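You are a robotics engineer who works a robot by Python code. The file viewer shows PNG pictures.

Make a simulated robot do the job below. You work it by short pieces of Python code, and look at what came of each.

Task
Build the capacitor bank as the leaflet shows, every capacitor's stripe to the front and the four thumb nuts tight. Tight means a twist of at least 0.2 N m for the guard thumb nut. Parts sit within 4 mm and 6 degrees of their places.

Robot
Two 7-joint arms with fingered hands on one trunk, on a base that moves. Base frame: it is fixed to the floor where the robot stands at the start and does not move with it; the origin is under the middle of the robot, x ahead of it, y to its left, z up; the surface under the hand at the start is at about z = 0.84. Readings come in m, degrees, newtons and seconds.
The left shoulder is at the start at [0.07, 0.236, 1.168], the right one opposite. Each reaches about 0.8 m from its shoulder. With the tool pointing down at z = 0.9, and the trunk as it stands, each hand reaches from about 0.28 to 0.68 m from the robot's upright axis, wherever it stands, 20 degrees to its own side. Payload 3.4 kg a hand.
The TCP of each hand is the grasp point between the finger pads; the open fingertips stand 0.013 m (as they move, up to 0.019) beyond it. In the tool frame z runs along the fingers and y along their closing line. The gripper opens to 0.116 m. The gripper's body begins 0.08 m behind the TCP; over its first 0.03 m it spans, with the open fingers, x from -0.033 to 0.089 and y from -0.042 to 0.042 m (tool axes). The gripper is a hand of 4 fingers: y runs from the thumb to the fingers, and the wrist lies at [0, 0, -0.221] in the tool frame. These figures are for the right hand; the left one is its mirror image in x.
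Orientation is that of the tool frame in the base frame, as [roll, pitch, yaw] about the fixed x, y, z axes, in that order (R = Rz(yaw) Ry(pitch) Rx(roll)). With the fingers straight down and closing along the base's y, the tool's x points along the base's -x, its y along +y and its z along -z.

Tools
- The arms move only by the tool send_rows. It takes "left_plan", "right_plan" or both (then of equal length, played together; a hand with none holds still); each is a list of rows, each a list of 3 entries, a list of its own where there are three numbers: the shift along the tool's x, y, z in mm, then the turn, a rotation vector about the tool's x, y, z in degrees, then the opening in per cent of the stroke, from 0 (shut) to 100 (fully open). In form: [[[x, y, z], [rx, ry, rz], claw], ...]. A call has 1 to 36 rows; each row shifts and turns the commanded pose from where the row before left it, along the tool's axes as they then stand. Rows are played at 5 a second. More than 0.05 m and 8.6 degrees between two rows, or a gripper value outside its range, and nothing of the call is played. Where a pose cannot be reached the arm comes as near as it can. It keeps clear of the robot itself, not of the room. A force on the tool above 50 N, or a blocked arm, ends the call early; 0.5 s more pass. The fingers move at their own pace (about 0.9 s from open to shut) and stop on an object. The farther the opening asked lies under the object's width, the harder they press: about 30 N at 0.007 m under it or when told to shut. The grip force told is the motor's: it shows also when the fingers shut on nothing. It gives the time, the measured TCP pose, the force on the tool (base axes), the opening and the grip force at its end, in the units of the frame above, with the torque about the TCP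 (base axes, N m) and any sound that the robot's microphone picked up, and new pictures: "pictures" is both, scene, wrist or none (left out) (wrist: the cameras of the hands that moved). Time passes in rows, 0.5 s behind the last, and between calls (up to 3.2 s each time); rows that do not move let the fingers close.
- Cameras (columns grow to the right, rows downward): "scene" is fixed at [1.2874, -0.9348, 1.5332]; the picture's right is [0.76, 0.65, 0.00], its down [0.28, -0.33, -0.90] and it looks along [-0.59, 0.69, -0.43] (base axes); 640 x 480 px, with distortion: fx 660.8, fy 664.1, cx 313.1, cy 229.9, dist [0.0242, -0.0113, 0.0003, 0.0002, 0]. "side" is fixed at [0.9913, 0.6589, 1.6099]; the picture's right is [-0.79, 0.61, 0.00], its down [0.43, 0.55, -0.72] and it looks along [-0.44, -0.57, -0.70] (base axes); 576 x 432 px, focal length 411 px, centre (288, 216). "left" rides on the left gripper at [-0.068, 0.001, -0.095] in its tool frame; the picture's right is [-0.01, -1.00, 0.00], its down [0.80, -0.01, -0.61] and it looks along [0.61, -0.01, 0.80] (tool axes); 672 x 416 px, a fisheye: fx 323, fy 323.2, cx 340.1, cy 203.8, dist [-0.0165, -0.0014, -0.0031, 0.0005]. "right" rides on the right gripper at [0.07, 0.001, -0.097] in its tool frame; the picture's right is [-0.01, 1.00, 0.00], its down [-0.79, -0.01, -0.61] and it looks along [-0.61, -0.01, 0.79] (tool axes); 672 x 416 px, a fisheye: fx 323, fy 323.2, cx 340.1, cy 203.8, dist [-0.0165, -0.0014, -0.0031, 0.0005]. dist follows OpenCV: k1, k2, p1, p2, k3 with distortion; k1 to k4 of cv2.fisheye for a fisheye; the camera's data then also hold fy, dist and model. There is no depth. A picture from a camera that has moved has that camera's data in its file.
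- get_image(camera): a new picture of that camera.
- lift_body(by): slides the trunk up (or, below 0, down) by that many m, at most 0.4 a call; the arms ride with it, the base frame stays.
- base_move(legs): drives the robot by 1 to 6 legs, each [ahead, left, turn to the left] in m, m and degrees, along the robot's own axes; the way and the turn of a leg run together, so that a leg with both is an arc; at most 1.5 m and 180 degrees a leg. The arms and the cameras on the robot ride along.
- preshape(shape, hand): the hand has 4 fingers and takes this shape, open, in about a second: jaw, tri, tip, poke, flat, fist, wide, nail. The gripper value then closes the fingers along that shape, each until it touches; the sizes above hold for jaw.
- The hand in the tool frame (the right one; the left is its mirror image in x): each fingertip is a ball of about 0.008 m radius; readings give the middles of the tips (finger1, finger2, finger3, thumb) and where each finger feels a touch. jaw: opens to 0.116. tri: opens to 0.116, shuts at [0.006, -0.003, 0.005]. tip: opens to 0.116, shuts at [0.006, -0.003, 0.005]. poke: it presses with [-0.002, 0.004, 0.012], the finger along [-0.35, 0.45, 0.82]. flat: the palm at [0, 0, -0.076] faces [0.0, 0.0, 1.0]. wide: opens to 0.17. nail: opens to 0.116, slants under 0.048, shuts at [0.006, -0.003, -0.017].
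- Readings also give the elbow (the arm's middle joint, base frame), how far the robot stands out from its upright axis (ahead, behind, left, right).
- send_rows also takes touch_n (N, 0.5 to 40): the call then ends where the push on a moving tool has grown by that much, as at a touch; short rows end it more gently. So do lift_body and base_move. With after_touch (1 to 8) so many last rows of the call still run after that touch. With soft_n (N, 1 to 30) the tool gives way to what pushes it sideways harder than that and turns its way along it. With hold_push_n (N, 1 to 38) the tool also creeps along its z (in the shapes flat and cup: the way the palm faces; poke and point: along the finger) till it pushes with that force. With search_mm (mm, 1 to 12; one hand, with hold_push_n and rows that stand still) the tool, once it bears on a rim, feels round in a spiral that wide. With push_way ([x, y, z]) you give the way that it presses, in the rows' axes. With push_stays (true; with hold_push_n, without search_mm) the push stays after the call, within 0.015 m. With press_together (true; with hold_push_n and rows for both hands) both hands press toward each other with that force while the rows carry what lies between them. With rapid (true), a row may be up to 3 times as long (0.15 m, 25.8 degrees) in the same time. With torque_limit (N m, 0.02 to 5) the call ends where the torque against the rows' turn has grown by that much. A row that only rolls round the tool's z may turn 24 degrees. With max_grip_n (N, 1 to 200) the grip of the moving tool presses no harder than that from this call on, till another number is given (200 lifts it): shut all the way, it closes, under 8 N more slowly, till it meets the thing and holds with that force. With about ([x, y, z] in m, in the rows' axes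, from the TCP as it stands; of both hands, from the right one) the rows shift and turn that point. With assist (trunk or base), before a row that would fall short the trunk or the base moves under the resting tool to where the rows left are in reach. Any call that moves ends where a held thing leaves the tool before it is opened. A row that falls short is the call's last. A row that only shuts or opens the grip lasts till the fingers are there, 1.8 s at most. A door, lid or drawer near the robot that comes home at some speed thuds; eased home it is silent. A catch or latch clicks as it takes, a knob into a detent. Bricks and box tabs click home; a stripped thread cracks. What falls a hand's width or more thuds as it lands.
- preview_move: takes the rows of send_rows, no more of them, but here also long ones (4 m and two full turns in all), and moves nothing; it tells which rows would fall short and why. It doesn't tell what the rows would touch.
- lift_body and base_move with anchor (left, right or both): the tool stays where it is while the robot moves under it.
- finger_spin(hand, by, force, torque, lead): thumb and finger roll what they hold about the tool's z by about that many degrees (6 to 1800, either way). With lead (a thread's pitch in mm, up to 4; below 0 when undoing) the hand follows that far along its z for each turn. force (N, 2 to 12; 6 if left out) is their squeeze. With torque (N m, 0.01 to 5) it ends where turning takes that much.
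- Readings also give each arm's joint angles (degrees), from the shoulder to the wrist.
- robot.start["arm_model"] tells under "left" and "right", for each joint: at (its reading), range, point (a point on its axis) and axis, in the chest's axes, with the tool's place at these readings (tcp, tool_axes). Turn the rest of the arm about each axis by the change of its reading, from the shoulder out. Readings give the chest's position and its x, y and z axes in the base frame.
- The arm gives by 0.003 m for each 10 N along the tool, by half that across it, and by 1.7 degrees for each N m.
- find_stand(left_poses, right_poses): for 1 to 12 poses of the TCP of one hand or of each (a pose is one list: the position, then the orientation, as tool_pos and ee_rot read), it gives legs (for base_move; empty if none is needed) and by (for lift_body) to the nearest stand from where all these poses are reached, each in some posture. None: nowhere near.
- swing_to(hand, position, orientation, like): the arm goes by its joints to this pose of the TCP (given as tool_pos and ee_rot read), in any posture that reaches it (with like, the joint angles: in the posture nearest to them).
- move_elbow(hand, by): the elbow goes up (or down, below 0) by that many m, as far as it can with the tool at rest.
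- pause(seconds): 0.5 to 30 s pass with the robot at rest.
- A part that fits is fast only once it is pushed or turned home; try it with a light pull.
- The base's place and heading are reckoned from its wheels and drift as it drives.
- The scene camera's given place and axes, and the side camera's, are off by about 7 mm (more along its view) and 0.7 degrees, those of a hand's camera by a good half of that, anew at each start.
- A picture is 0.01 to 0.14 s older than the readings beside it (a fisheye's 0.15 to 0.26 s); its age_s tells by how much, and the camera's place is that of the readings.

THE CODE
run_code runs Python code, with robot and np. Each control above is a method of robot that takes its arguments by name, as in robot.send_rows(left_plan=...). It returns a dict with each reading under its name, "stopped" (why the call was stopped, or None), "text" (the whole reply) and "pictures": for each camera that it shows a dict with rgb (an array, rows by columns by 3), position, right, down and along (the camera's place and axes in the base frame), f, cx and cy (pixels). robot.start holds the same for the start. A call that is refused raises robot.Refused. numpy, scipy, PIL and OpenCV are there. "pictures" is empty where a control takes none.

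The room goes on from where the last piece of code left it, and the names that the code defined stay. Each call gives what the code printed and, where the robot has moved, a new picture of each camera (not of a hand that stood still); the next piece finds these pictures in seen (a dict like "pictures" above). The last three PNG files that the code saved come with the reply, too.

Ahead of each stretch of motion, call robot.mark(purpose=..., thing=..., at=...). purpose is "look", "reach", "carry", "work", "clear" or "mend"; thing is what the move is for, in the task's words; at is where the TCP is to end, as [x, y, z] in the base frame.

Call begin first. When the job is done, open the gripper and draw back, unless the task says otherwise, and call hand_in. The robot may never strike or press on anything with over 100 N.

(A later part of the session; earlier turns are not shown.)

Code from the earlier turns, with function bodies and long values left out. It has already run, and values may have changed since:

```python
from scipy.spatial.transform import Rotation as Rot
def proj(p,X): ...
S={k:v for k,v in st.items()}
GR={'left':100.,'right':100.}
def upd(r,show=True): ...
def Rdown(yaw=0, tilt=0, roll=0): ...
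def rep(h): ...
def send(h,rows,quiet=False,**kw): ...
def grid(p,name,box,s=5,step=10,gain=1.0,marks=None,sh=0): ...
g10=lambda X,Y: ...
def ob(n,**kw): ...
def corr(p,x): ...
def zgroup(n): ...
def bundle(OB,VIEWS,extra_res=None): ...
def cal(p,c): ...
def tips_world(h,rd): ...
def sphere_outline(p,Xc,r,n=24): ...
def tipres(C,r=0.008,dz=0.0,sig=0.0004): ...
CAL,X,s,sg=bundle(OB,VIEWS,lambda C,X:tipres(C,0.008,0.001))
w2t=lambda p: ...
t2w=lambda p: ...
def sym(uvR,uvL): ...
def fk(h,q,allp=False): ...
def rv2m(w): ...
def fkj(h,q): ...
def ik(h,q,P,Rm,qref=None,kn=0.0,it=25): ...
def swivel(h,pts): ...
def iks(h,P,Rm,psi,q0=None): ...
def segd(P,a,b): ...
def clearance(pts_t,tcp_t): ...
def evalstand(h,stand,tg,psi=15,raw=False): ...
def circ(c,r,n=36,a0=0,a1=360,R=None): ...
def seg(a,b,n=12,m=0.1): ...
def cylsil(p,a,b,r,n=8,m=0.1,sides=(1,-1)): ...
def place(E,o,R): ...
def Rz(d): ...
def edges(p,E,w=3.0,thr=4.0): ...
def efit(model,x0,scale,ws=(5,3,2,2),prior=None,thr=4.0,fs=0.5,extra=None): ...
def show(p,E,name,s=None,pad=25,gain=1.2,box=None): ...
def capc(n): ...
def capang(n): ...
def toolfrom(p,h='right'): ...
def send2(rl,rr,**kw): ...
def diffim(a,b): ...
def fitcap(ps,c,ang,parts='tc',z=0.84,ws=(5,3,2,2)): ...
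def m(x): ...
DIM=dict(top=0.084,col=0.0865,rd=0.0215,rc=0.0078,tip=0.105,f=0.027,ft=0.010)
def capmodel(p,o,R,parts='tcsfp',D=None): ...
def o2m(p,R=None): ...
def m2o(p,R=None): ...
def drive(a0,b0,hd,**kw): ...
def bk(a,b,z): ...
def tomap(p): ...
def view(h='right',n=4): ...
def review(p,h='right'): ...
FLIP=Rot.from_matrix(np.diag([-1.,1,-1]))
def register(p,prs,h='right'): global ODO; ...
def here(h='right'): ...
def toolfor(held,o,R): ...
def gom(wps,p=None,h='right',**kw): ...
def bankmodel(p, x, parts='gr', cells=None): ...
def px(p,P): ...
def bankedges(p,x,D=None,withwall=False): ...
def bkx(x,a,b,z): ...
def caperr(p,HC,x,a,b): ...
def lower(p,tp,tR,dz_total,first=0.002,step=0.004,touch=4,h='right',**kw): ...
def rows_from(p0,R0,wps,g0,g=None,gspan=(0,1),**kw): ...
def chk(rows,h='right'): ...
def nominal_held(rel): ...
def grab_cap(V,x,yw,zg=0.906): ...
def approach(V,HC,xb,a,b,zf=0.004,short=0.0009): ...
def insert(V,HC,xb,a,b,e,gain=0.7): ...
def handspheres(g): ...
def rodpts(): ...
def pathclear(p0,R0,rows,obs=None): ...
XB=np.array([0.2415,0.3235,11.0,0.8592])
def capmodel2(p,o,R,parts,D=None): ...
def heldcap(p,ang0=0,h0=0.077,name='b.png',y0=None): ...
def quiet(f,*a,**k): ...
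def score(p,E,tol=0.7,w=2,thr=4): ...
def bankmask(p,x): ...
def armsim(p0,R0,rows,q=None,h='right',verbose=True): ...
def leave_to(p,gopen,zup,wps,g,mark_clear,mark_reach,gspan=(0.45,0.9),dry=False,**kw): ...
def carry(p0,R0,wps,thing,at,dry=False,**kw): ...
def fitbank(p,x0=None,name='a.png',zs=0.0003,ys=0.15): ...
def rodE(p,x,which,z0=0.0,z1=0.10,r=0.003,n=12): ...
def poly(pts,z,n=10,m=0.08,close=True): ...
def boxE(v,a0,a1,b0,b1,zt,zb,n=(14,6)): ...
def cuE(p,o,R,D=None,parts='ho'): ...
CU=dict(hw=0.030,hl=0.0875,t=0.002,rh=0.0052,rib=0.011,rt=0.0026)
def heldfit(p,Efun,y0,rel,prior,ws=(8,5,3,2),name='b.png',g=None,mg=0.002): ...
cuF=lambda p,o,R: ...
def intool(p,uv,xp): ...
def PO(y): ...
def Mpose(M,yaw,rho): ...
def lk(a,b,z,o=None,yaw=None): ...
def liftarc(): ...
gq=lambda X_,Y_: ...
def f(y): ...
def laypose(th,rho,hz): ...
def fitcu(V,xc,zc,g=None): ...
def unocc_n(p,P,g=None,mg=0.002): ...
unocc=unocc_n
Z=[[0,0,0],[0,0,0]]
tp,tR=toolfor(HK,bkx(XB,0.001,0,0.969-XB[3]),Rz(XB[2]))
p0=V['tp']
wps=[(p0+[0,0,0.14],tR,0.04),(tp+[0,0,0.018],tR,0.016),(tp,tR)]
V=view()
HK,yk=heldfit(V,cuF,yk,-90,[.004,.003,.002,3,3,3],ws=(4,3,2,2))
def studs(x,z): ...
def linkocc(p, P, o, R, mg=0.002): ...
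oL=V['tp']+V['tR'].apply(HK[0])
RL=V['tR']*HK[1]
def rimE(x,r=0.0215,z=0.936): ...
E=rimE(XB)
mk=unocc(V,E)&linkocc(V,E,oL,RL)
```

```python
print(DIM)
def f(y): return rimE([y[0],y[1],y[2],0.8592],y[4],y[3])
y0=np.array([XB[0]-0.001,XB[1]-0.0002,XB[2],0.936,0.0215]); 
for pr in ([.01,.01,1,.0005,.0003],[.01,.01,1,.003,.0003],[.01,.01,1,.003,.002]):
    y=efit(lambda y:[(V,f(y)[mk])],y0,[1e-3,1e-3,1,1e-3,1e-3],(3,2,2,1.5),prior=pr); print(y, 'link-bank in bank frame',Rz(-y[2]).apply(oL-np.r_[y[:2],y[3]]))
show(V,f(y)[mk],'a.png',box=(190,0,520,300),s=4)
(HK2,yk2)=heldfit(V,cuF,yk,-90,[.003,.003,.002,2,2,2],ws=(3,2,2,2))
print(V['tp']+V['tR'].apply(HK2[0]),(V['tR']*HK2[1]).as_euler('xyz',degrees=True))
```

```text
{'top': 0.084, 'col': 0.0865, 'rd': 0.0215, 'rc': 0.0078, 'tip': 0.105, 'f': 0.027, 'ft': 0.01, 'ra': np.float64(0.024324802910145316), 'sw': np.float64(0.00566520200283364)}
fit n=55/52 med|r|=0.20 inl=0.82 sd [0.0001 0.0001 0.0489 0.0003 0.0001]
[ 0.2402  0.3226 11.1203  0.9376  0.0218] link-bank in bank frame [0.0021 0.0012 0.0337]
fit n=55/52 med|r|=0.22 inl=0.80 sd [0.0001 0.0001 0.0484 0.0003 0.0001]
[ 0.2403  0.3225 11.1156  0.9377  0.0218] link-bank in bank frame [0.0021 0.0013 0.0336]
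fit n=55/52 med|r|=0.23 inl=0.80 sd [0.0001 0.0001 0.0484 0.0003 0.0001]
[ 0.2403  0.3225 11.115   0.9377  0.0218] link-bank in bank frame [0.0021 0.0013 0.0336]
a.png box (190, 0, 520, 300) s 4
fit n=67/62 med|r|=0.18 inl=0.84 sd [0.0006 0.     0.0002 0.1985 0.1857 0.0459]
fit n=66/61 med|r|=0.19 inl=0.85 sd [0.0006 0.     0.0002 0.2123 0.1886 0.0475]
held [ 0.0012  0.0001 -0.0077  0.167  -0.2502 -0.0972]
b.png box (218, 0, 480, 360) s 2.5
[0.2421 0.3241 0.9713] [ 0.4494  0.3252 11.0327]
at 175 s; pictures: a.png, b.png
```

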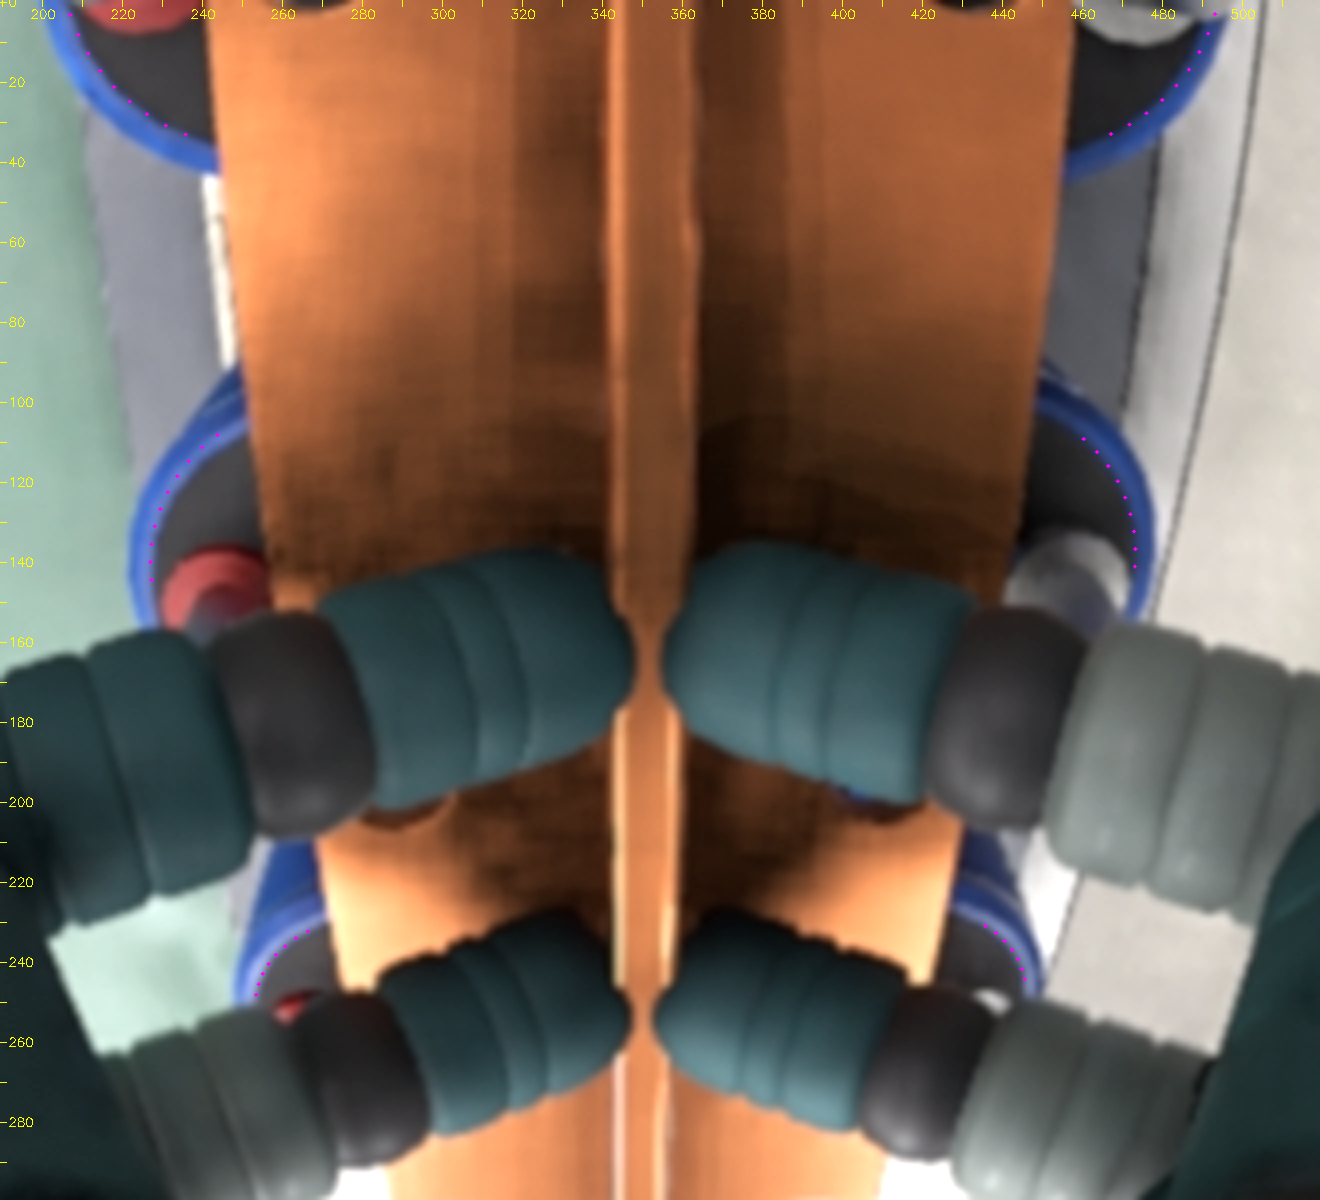

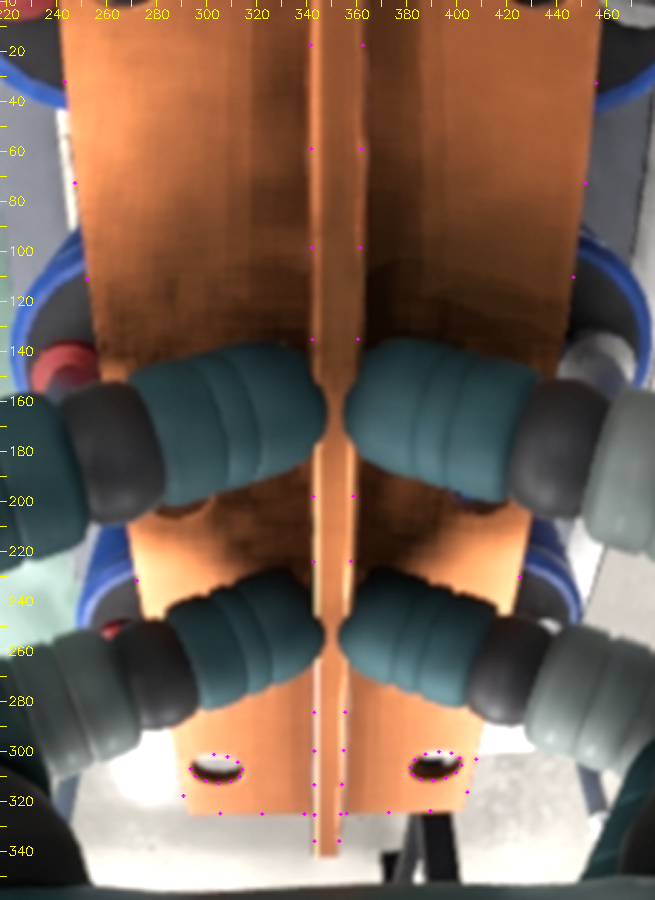

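```python
d=Rz(11.1).apply([-0.0018,-0.0010,0]); tp=V['tp']+d; tR=Rot.from_euler('xy',[-0.3,-0.2],degrees=True)*V['tR']
robot.mark(purpose='carry',thing='copper link',at=[float(v) for v in m2o(tp-[0,0,0.027])])
r=lower(V,tp,tR,0.030,first=0.002,step=0.0035,touch=3.5)
V=view(); print(V['tp']); grid(V,'a.png',(0,0,672,416),s=2,step=20)
```

```text
t 177.7 stopped stopped in row 9 (right hand): the force on the tool changed by as much as was asked; the commanded pose now lies on the row's line, as far along as the tool got
right pos [0.234, 0.3289, 0.9351] rot [179.4, -0.1, -77.7] F [0.1, -0.7, -3.6] T [-0.03, -0.01, 0.01] w 0.0021 gf 11.9 q [71.3, 22.0, -101.3, 102.4, 68.9, -76.1, -45.9] elb [0.4662, 0.1435, 1.2415]
  > right joints allow a turn about the tool's z of: [260.0, -130.0]
  > stopped in row 9 (right hand): the force on the tool changed by as much as was asked; the commanded pose now lies on the row's line, as far along as the tool got
sank mm 27.2
[0.2409 0.3246 0.9365]
at 178 s; pictures: scene, right, side, a.png
```

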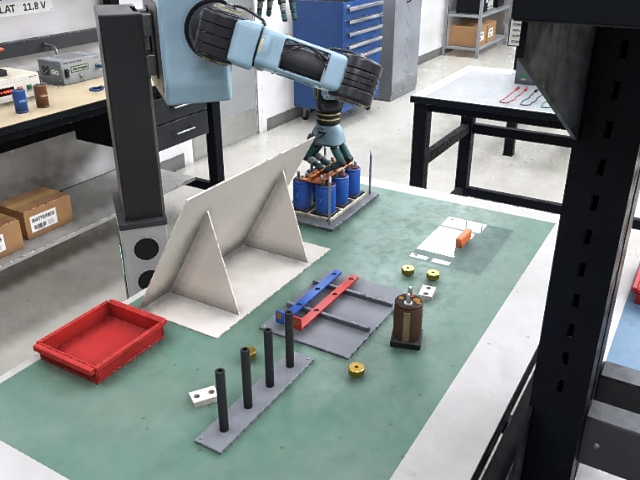

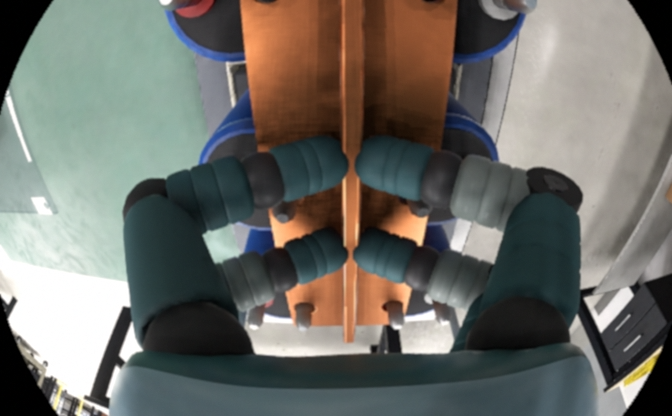

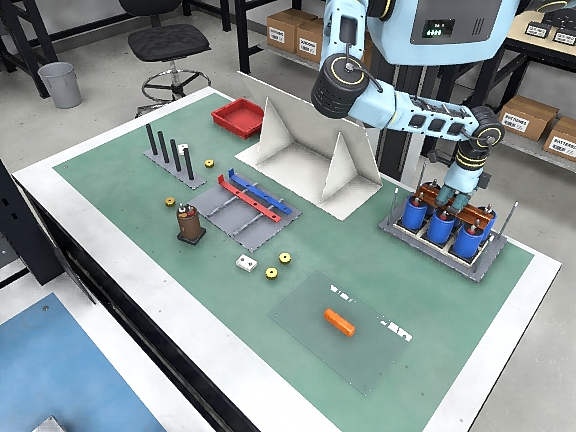

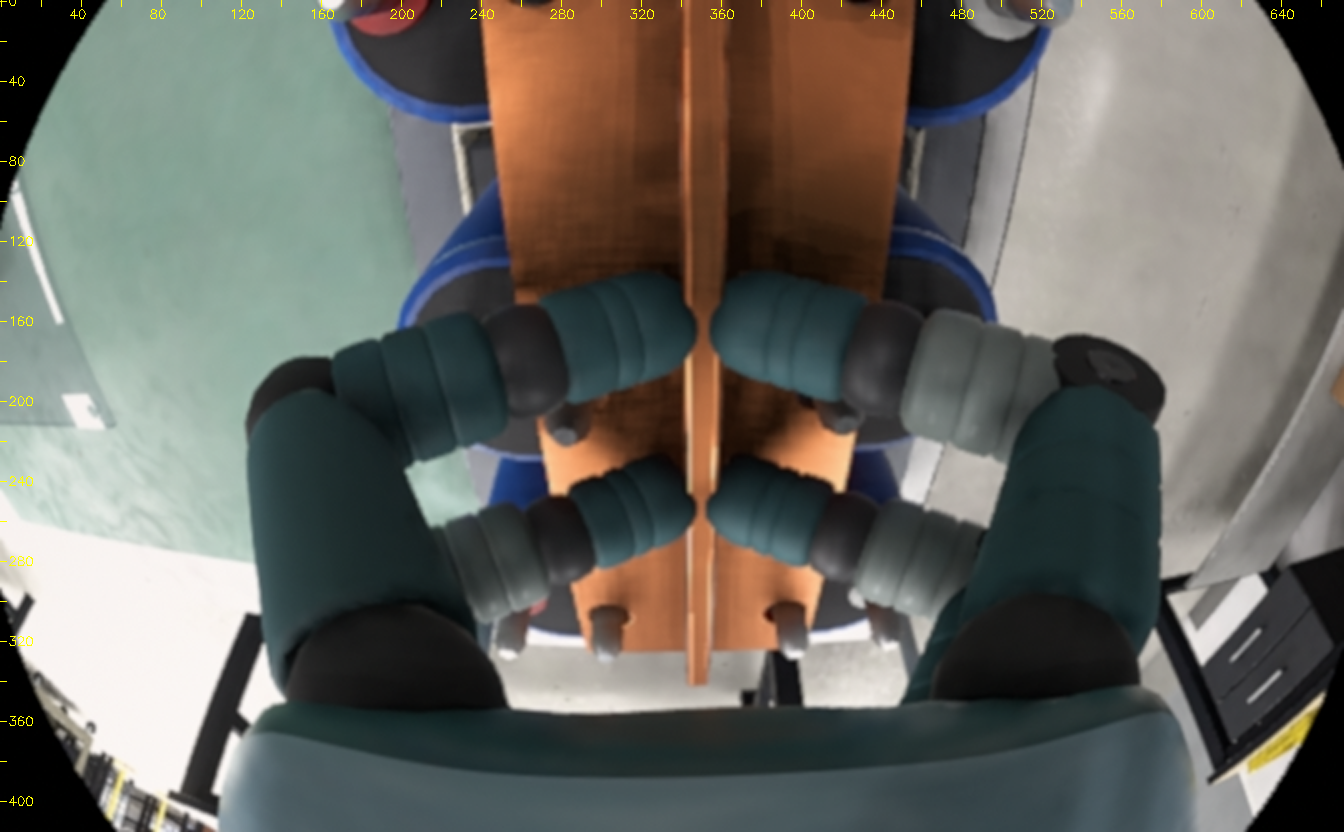

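```python
print(S['right_fingertips'])
print({k:w2t(X[k]).round(4) for k in X if k[0] in 'BR'})
ub=(X['B3']-X['B1']); print(np.degrees(np.arctan2(ub[1],ub[0])))
gB=(X['B1']+X['B2'])/2; RB=Rdown(100.3)
hov=np.r_[gB[:2],0.945]
wps=[(t2w([0.50,0.16,1.03]),V['tR'],0.10),(np.r_[t2w([0.52,-0.10,0])[:2],1.0],RB,0.05),(hov,RB)]
rows=leave_to(V,14,1.02,wps,14,'copper link',('blue bar',hov),dry=True)
```

```text
[[0.019, 0.0085, -0.018], [-0.0188, 0.0094, -0.0179], [-0.0187, -0.0076, -0.0181], [0.0188, -0.0081, -0.018]]
{'B1': array([ 0.5046, -0.2187,  0.8593]), 'B2': array([ 0.5056, -0.1491,  0.8593]), 'B3': array([ 0.506 , -0.079 ,  0.8593]), 'R1': array([ 0.5435, -0.2202,  0.8593]), 'R2': array([ 0.5453, -0.1506,  0.8593]), 'R3': array([ 0.547 , -0.0807,  0.8593])}
100.7532602933367
clearance mm,row,sphere {'leaf': (62, 5, 28), 'rods': (54, 5, 18)}
rows 17
arm clearance mm 72 row 16 Dmax 0.398 q end [  69.  127. -115.  130.   72.  -51. -124.] psi 30 elbow [ 0.3508 -0.356   1.3652]
at 178 s; pictures: scene, side
```

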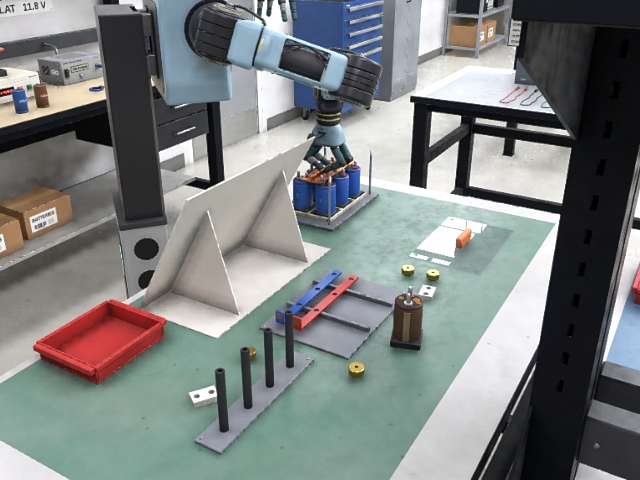

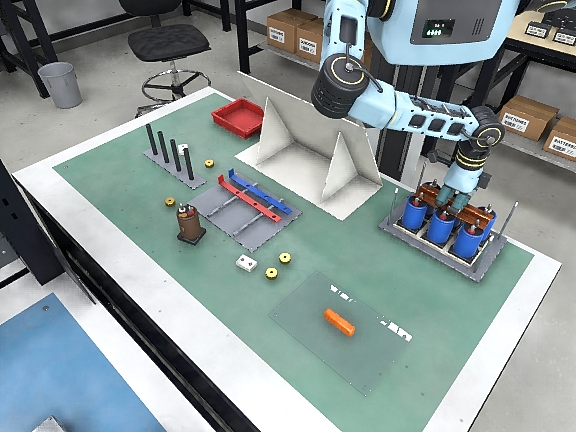

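```python
rows=leave_to(V,14,1.02,wps,100,'copper link',('blue bar',np.r_[gB[:2],0.864]),gspan=(0.6,1.0),dry=True)
r=leave_to(V,14,1.02,wps,100,'copper link',('blue bar',np.r_[gB[:2],0.864]),gspan=(0.6,1.0))
if not r['stopped']:
    r=robot.preshape(shape='jaw',hand='right'); upd(r); GR['right']=100; rep('right')
V=view(); print(w2t(V['tp'])); grid(V,'a.png',(0,0,672,416),s=2,step=20,marks=proj(V,np.array([X[k] for k in ('B1','B2','B3','R1','R2','R3')])))
```

```text
clearance mm,row,sphere {'leaf': (62, 5, 28), 'rods': (54, 5, 18)}
rows 17
arm clearance mm 72 row 16 Dmax 0.398 q end [  69.  127. -115.  130.   72.  -51. -124.] psi 30 elbow [ 0.3508 -0.356   1.3652]
clearance mm,row,sphere {'leaf': (62, 5, 28), 'rods': (54, 5, 18)}
rows 17
arm clearance mm 72 row 16 Dmax 0.398 q end [  69.  127. -115.  130.   72.  -51. -124.] psi 30 elbow [ 0.3508 -0.356   1.3652]
t 183.7 stopped None
right pos [0.5328, -0.0705, 0.9442] rot [179.9, -0.2, -78.6] F [0.5, -0.4, 0.3] T [-0.01, 0.0, 0.01] w 0.1157 gf 0.2 q [67.8, 126.2, -113.8, 129.4, 71.5, -49.9, -122.5] elb [0.4265, -0.272, 1.3697]
  > right joints allow a turn about the tool's z of: [310.0, -50.0]
t 184.6 stopped None
right pos [0.5324, -0.0702, 0.944] rot [179.9, -0.2, -78.6] F [0.2, 0.8, 0.1] T [0.02, -0.01, 0.04] w 0.1157 gf 0.1 q [67.8, 126.2, -113.8, 129.4, 71.4, -49.9, -122.3] elb [0.4265, -0.272, 1.3697]
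[ 0.5051 -0.1835  0.9449]
at 185 s; pictures: scene, right, side, a.png
```

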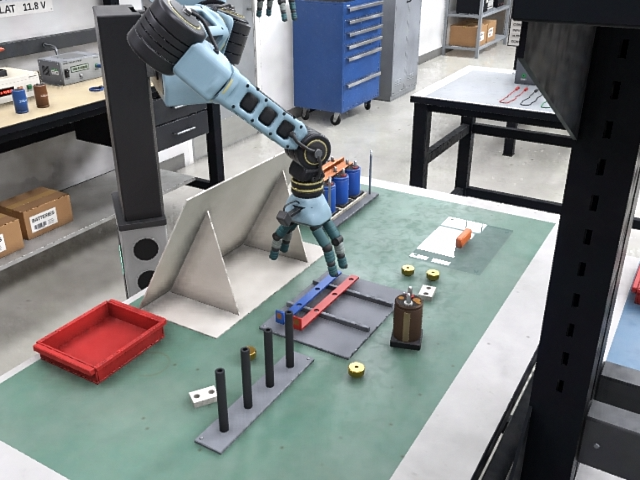

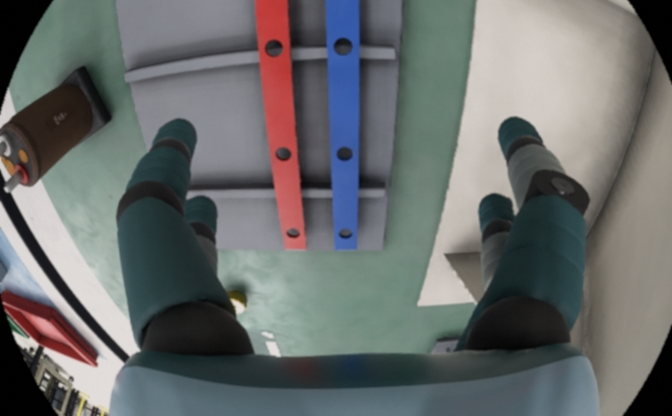

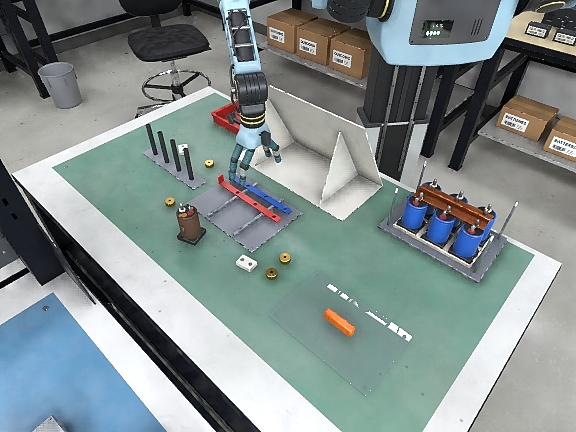

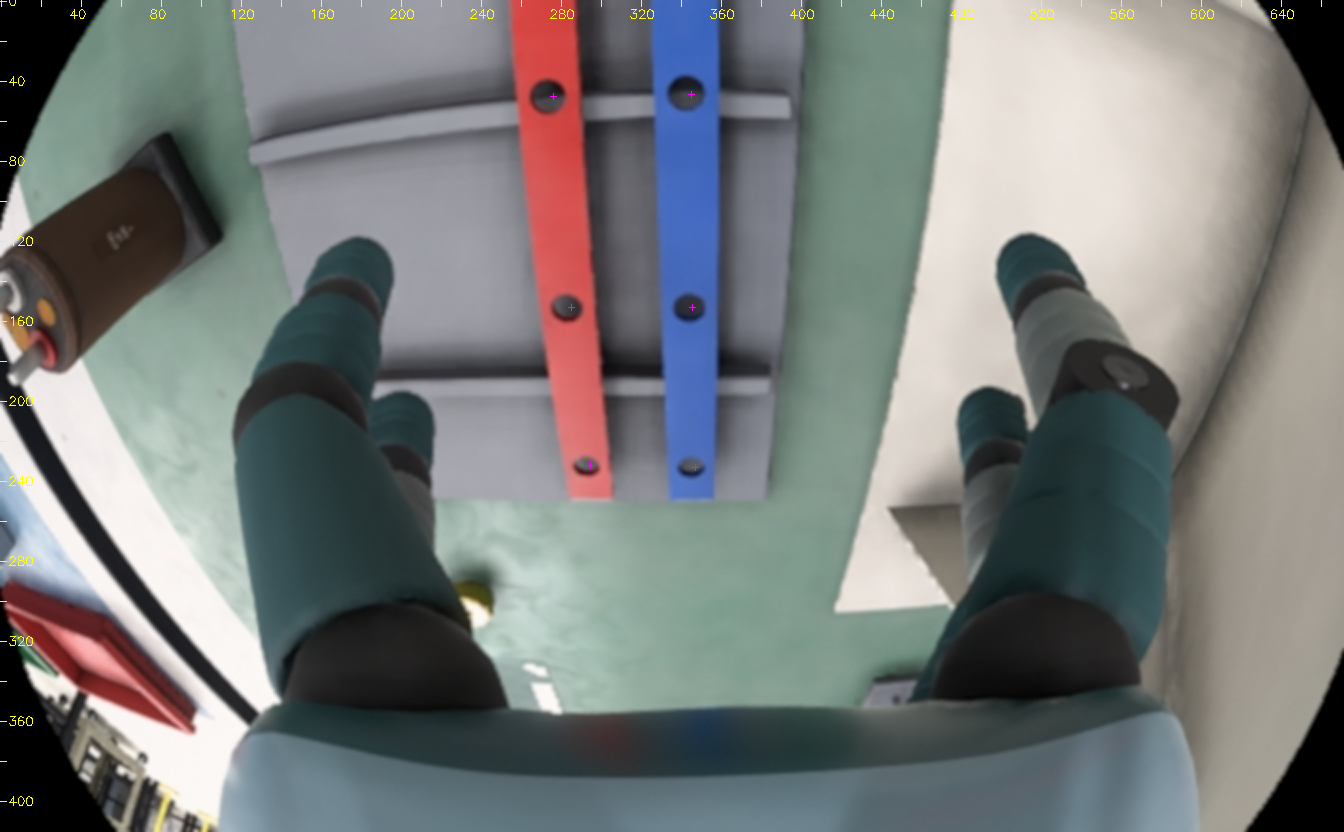

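```python
BAR=dict(hw=0.009,t=0.004,rh=0.0052,l1=0.0875,l0=-0.13)
def barE(p,o,R,D=None,parts='ho'):
    D=D or BAR; v=R.inv().apply(p['position']-o); E=[]
    if 'o' in parts:
        for s_ in(-1,1):
            z=-D['t'] if s_*v[0]>D['hw'] else 0
            E.append(seg([s_*D['hw'],D['l0'],z],[s_*D['hw'],D['l1'],z],30,0.02))
        E.append(seg([-D['hw'],D['l1'],0],[D['hw'],D['l1'],0],5,0.2))
    if 'h' in parts:
        for b in(-0.07,0,0.07): E.append(circ([0,b,0],D['rh'],16))
    return place(np.vstack(E),o,R)
def fitbar(V,c,ang,free=False):
    y=np.r_[c,ang,BAR['hw'],BAR['rh'],BAR['l1'],BAR['t']]
    def E(y): return barE(V,y[:3],Rz(y[3]),dict(BAR,hw=y[4],rh=y[5],l1=y[6],t=y[7]))
    mk=unocc(V,E(y))
    y=efit(lambda y:[(V,E(y)[mk])],y,[1e-3]*3+[1]+[1e-3]*4,(5,3,2,2),prior=[.01,.01,.01,2]+([.002]*4 if free else [1e-5]*4)); print(y,w2t(y[:3])); return y,E(y)[mk]
yB,E1=fitbar(V,X['B2'],10.7,True); yR,E2=fitbar(V,X['R2'],9.9,True)
show(V,np.vstack([E1,E2]),'a.png',s=4)
VB0=V
```

```text
fit n=111/103 med|r|=0.10 inl=1.00 sd [0.0001 0.0001 0.0003 0.0467 0.0001 0.0001 0.0003 0.002 ]
[ 0.5261 -0.0468  0.8595 10.6947  0.0091  0.0051  0.0873  0.004 ] [ 0.5067 -0.1489  0.8595]
fit n=112/104 med|r|=0.11 inl=1.00 sd [0.0001 0.0001 0.0003 0.051  0.0001 0.0001 0.0003 0.0011]
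[ 0.5658 -0.0403  0.8595  9.9636  0.009   0.0051  0.0874  0.0034] [ 0.5469 -0.1504  0.8595]
a.png box (229, 0, 383, 273) s 4
at 185 s; pictures: a.png
```

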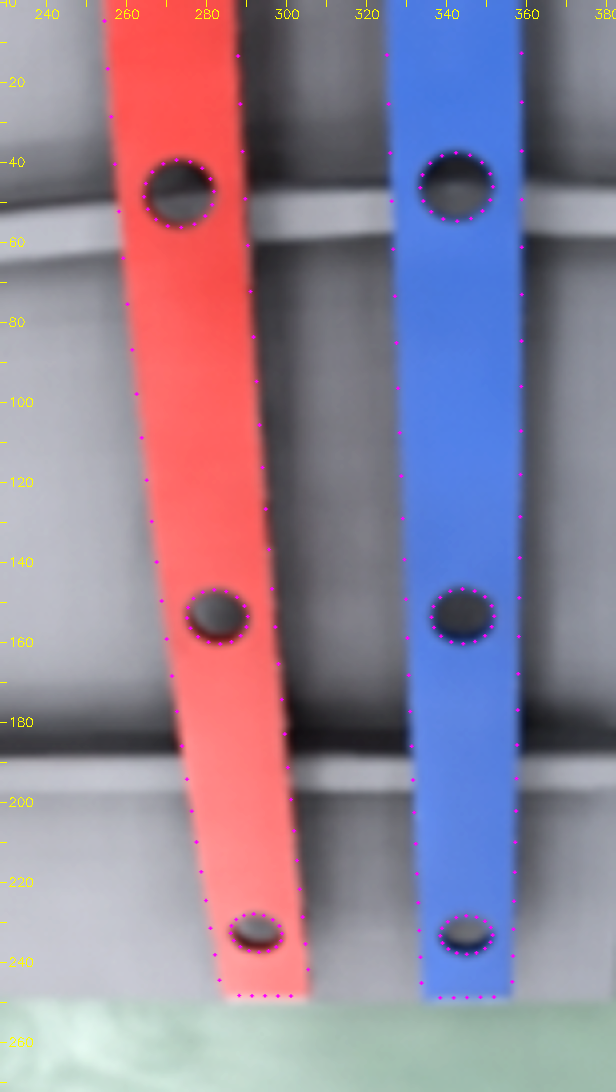

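```python
BAR.update(rh=0.0051)
def bargrasp(y,z): return np.r_[y[:2]+Rz(y[3]).apply([0,-0.0335,0])[:2],z],Rdown(y[3]+90)
tp,tR=bargrasp(yB,0.886)
robot.mark(purpose='reach',thing='blue bar',at=[float(v) for v in m2o(bargrasp(yB,0.862)[0])])
rows=rows_from(V['tp'],V['tR'],[(tp,tR)],100,22,(0,0.85),v=0.015); print(len(rows))
r=send('right',rows)
V=view(); print(w2t(V['tp']),S['right_fingertips']); y,E=fitbar(V,yB[:3],yB[3]); show(V,E,'a.png',box=(200,0,500,340),s=3)
print('in tool',V['tR'].inv().apply(y[:3]-V['tp']),(V['tR']*FLIP.inv()).as_euler('xyz',degrees=True))
```

```text
6
t 186.4 stopped None
right pos [0.5334, -0.0679, 0.8861] rot [-179.7, -0.1, -77.9] F [-0.6, -0.2, 0.2] T [-0.01, -0.01, 0.0] w 0.0275 gf 3.7 q [68.2, 115.7, -123.3, 121.5, 64.7, -40.5, -115.5] elb [0.4645, -0.2441, 1.3437]
  > right joints allow a turn about the tool's z of: [310.0, -60.0]
[ 0.5061 -0.1821  0.8859] [[0.0195, 0.0221, 0.0053], [-0.0195, 0.0225, 0.0045], [-0.0191, -0.0228, 0.0055], [0.0187, -0.0219, 0.0045]]
fit n=111/103 med|r|=0.14 inl=0.98 sd [0.0001 0.0001 0.0002 0.0402 0.     0.     0.     0.    ]
[ 0.5249 -0.0462  0.8588 10.6476  0.0091  0.0051  0.0875  0.004 ] [ 0.5057 -0.1482  0.8588]
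a.png box (200, 0, 500, 340) s 3
in tool [-0.0338  0.0008  0.0272] [ -0.1525  -0.1108 100.8066]
at 186 s; pictures: scene, right, side, a.png
```

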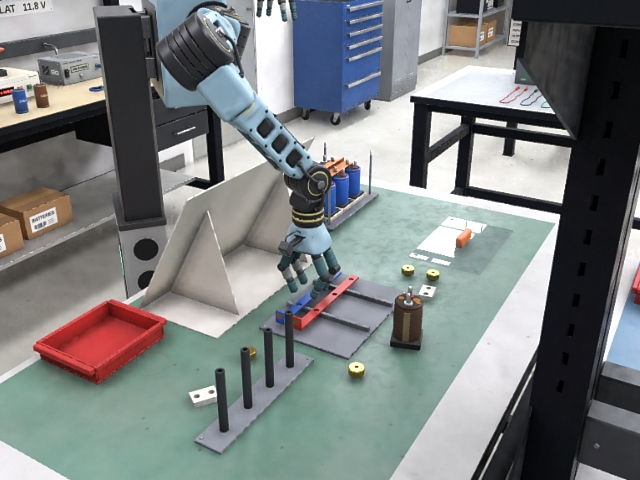

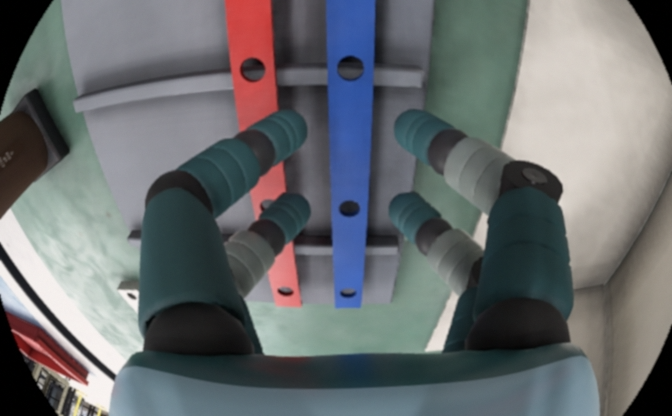

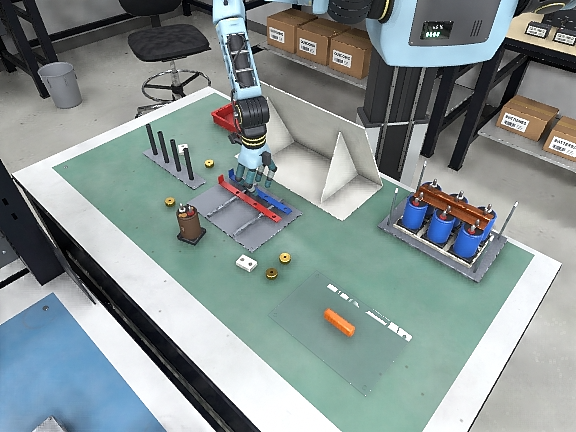

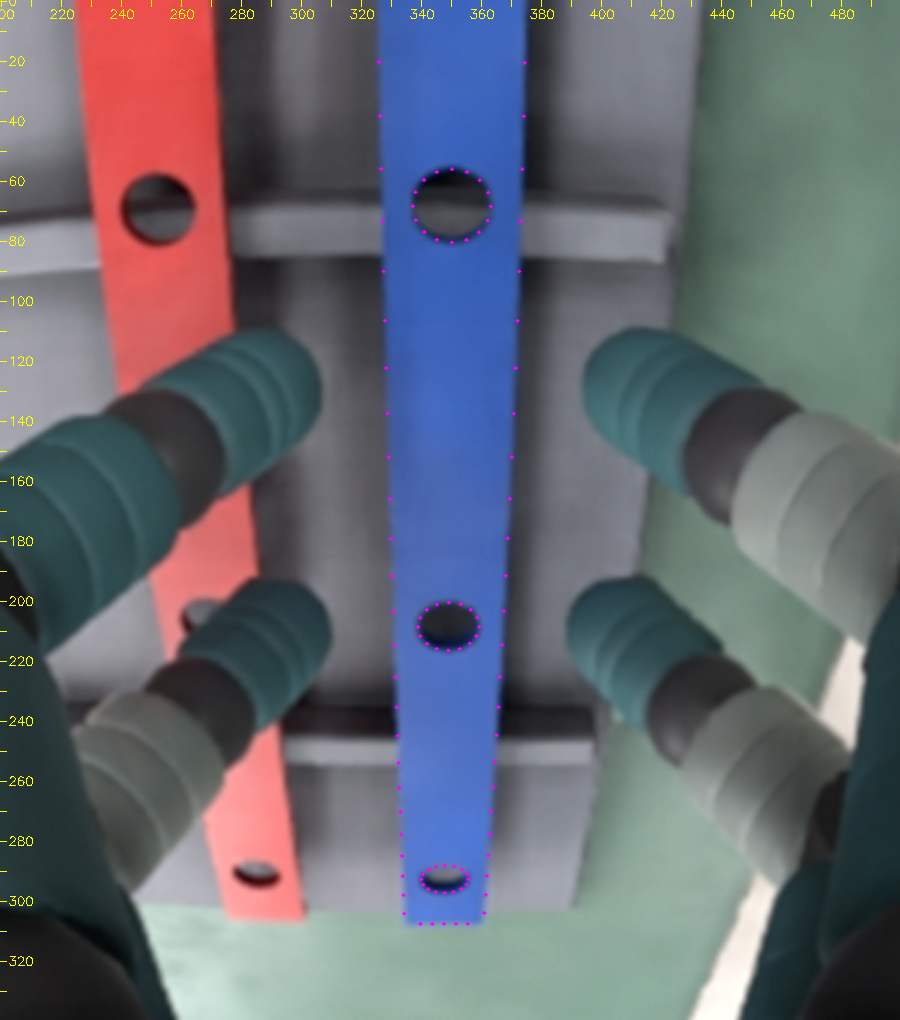

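```python
rows=[[[0,0.3,8],[0,0,0],20],[[0,0.3,8],[0,0,0],20],[[0,0,5.5],[0,0,0],20],[[0,0,3.2],[0,0,0],20]]
r=send('right',rows,touch_n=3)
V=view(); y,E=fitbar(V,y[:3],y[3]); print('in tool',V['tR'].inv().apply(y[:3]-V['tp']),S['right_fingertips'])
it=V['tR'].inv().apply(y[:3]-V['tp'])
if not r['stopped'] and abs(it[2]-0.0025)<0.0012:
    r=send('right',[Z+[0],Z+[0]],max_grip_n=8)
    print(S['right_fingertips'])
    V=view(); y,E=fitbar(V,y[:3],y[3]); print('in tool',V['tR'].inv().apply(y[:3]-V['tp']))
show(V,E,'a.png',box=(200,0,500,340),s=3)
```

```text
t 188.1 stopped None
right pos [0.5334, -0.0687, 0.8603] rot [-179.7, -0.1, -77.9] F [-0.8, 0.1, 0.8] T [0.01, 0.01, 0.0] w 0.0219 gf 0.1 q [63.4, 109.1, -124.0, 117.4, 62.0, -34.4, -109.6] elb [0.4846, -0.2261, 1.3389]
  > right joints allow a turn about the tool's z of: [310.0, -70.0]
fit n=110/103 med|r|=0.16 inl=0.97 sd [0.     0.0001 0.0001 0.0334 0.     0.     0.     0.    ]
[ 0.5254 -0.0468  0.8602 10.6211  0.009   0.0051  0.0875  0.004 ] [ 0.5061 -0.1488  0.8602]
in tool [-0.0333  0.0003  0.0019] [[0.019, 0.0194, 0.0051], [-0.0189, 0.0189, 0.0048], [-0.0186, -0.019, 0.005], [0.0188, -0.0196, 0.0058]]
t 189.1 stopped None
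right pos [0.5335, -0.067, 0.8592] rot [-179.7, 0.0, -77.9] F [-0.1, 0.0, -0.8] T [-0.04, 0.0, 0.0] w 0.0147 gf 8.0 q [63.4, 109.0, -124.1, 117.4, 62.1, -34.4, -109.7] elb [0.4816, -0.2236, 1.3391]
  > right joints allow a turn about the tool's z of: [310.0, -70.0]
[[0.019, 0.0145, 0.005], [-0.019, 0.0147, 0.0049], [-0.0189, -0.0141, 0.0036], [0.0192, -0.0147, 0.0039]]
fit n=101/96 med|r|=0.21 inl=0.96 sd [0.0001 0.0001 0.0001 0.0382 0.     0.     0.     0.    ]
[ 0.525  -0.0474  0.8606 10.467   0.009   0.0051  0.0875  0.004 ] [ 0.5055 -0.1493  0.8606]
in tool [-0.0333  0.0002  0.0018]
a.png box (200, 0, 500, 340) s 3
at 189 s; pictures: scene, right, side, a.png
```

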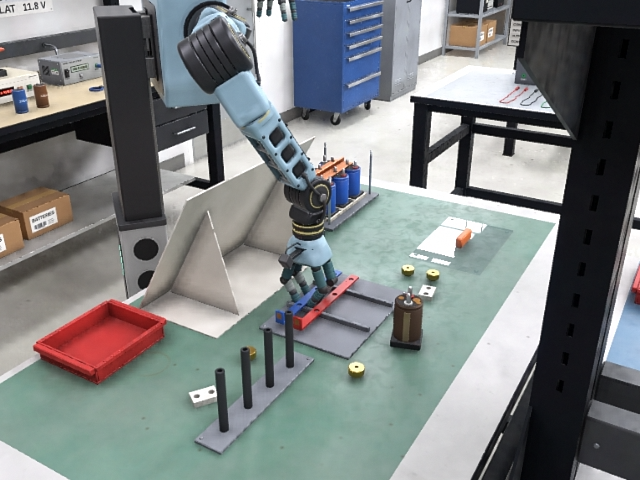

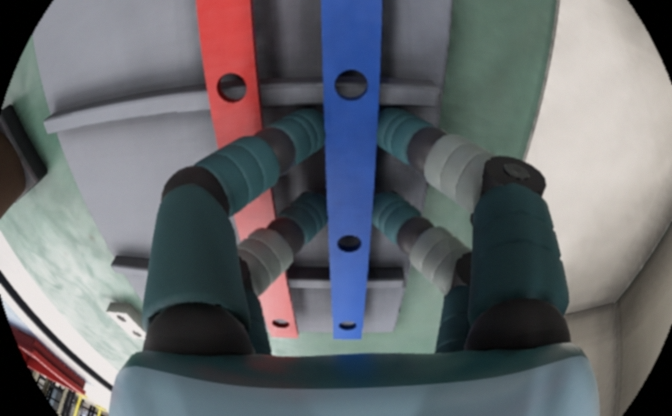

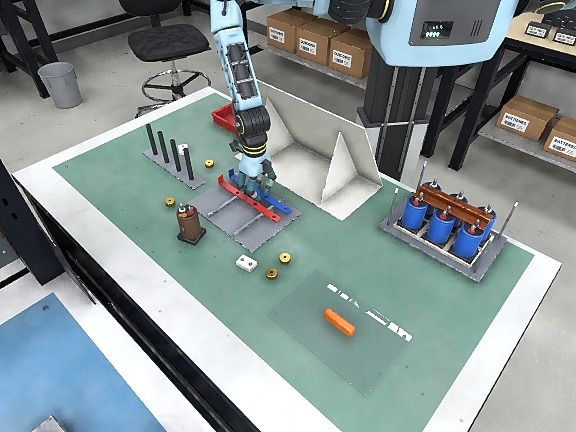

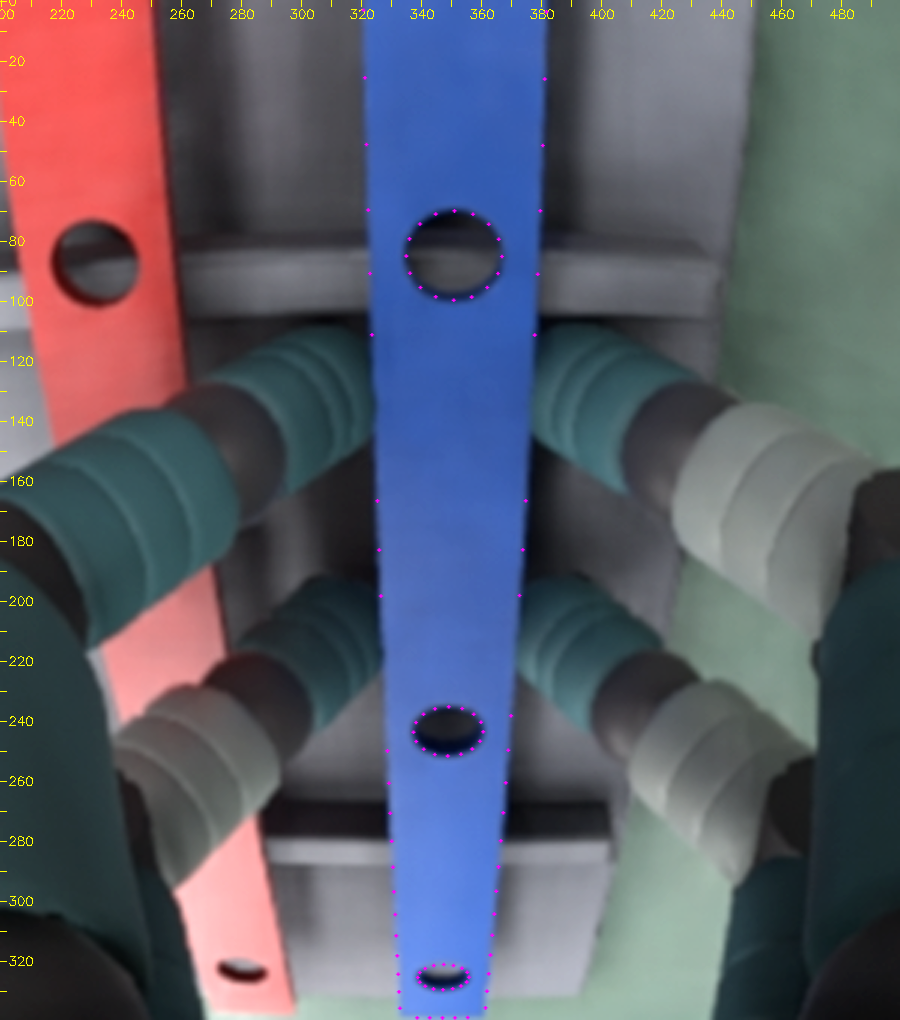

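```python
robot.mark(purpose='carry',thing='blue bar',at=[float(v) for v in m2o(bkx(XB,-0.046,-0.0335,0.094))])
r=send('right',[[[0,0,-4],[0,0,0],0],[[0,0,-8],[0,0,0],0],[[0,0,-8],[0,0,0],0]])
V=view(); barF=lambda p,o,R:barE(p,o,R)
HB,yb=heldfit(V,barF,[-0.0333,0.0002,0.0018,0,0,0],-90,[.005,.003,.003,5,10,3]); print(S['right_fingertips'])
```

```text
t 190.1 stopped None
right pos [0.5348, -0.0684, 0.8807] rot [-179.7, -0.1, -77.9] F [0.7, 0.7, -1.7] T [0.03, -0.02, 0.01] w 0.0147 gf 8.1 q [62.7, 114.1, -119.9, 121.1, 65.1, -38.0, -114.1] elb [0.4705, -0.2388, 1.3473]
  > right joints allow a turn about the tool's z of: [310.0, -60.0]
fit n=101/96 med|r|=0.24 inl=0.92 sd [0.0001 0.     0.0002 0.1145 1.3522 0.0305]
fit n=101/97 med|r|=0.16 inl=0.93 sd [0.0001 0.     0.0002 0.1432 1.7019 0.037 ]
held [-0.0331  0.0001  0.0007 -0.0374  0.859  -0.2217]
b.png box (294, 0, 406, 365) s 2.4657534246575343
[[0.019, 0.0145, 0.005], [-0.019, 0.0147, 0.0049], [-0.0189, -0.0141, 0.0036], [0.0192, -0.0147, 0.0039]]
at 190 s; pictures: scene, right, side, b.png
```

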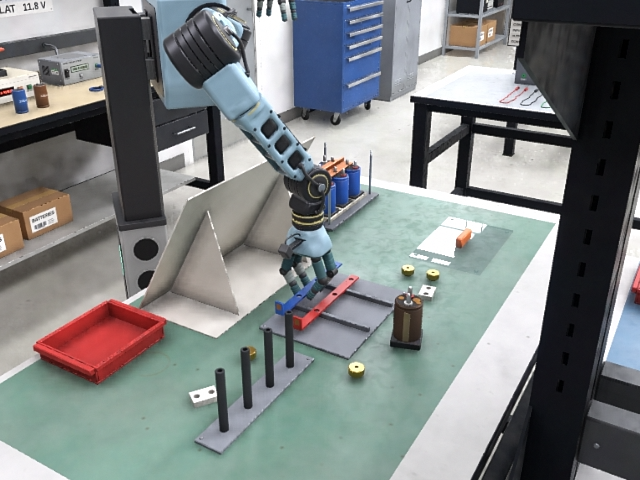

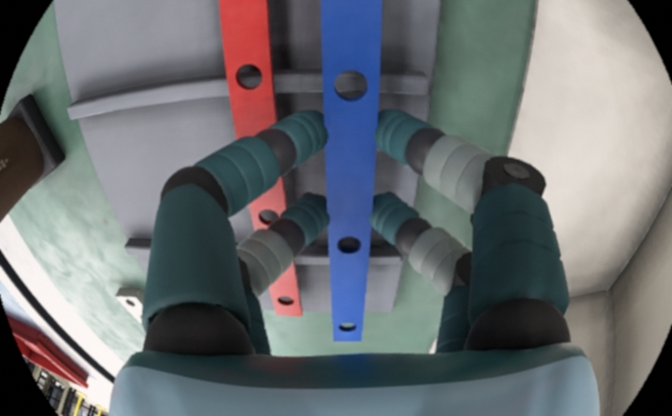

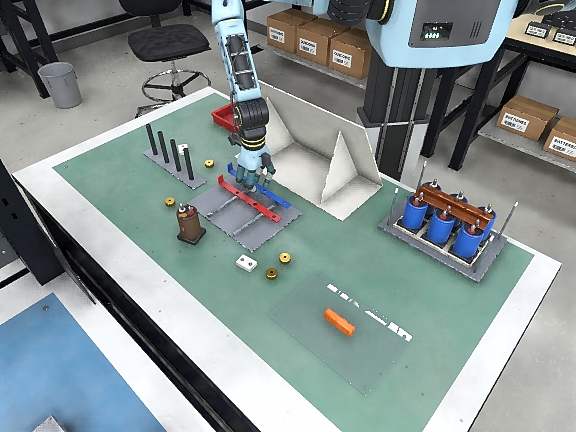

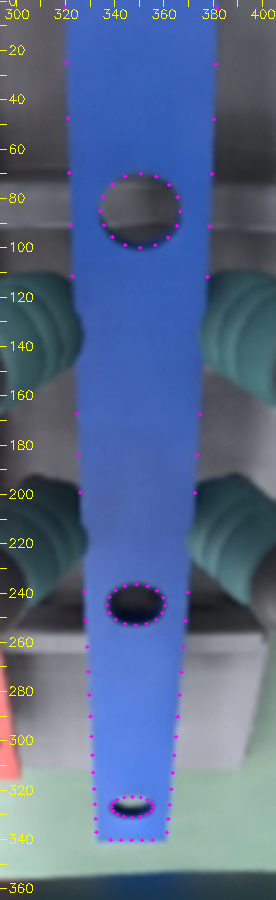

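```python
XB2=np.array([0.2408,0.3230,11.08,0.8600])
HBl=(HB[0],FLIP*Rz(-90+yb[5]))
tp,tR=toolfor(HBl,np.r_[bkx(XB2,-0.046,0,0)[:2],0.979],Rz(XB2[2])); print(w2t(tp))
wps=[(np.r_[V['tp'][:2],0.96],V['tR'],0.04),(t2w([0.51,0.235,1.03]),tR,0.09),(np.r_[tp[:2],1.02],tR,0.025),(tp,tR)]
r=carry(V['tp'],V['tR'],wps,'blue bar',tp-[0,0,0.024],v=0.04)
V=view(); HB,yb=heldfit(V,barF,yb,-90,[.005,.003,.003,5,10,3],name=None); grid(V,'a.png',(140,0,560,350),s=3,marks=proj(V,studs(XB2,0.9585)))
```

```text
[0.2535 0.2366 0.9797]
rows 21
clearance mm,row,sphere {'leaf': (60, 0, 27), 'rods': (55, 20, 19)}
arm clearance mm 63 row 0 Dmax 0.389 q end [ 71.  21. -96. 116.  69. -87. -35.] psi -10 elbow [0.4859 0.0411 1.2282]
t 195.5 stopped None
right pos [0.1939, 0.2877, 0.9767] rot [179.9, 0.0, -77.4] F [-1.0, 0.4, -1.1] T [-0.02, 0.01, -0.01] w 0.0145 gf 7.6 q [71.2, 21.5, -97.1, 115.2, 68.0, -85.0, -34.8] elb [0.4644, 0.1443, 1.2362]
  > right joints allow a turn about the tool's z of: [230.0, -140.0]
fit n=103/97 med|r|=0.26 inl=0.89 sd [0.0001 0.     0.0002 0.1152 1.3808 0.0343]
fit n=101/97 med|r|=0.21 inl=0.96 sd [0.0002 0.0001 0.0002 0.1388 1.764  0.0403]
held [-0.0334 -0.0001  0.0007  0.5758  1.1449  0.5228]
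at 196 s; pictures: scene, right, side, a.png
```

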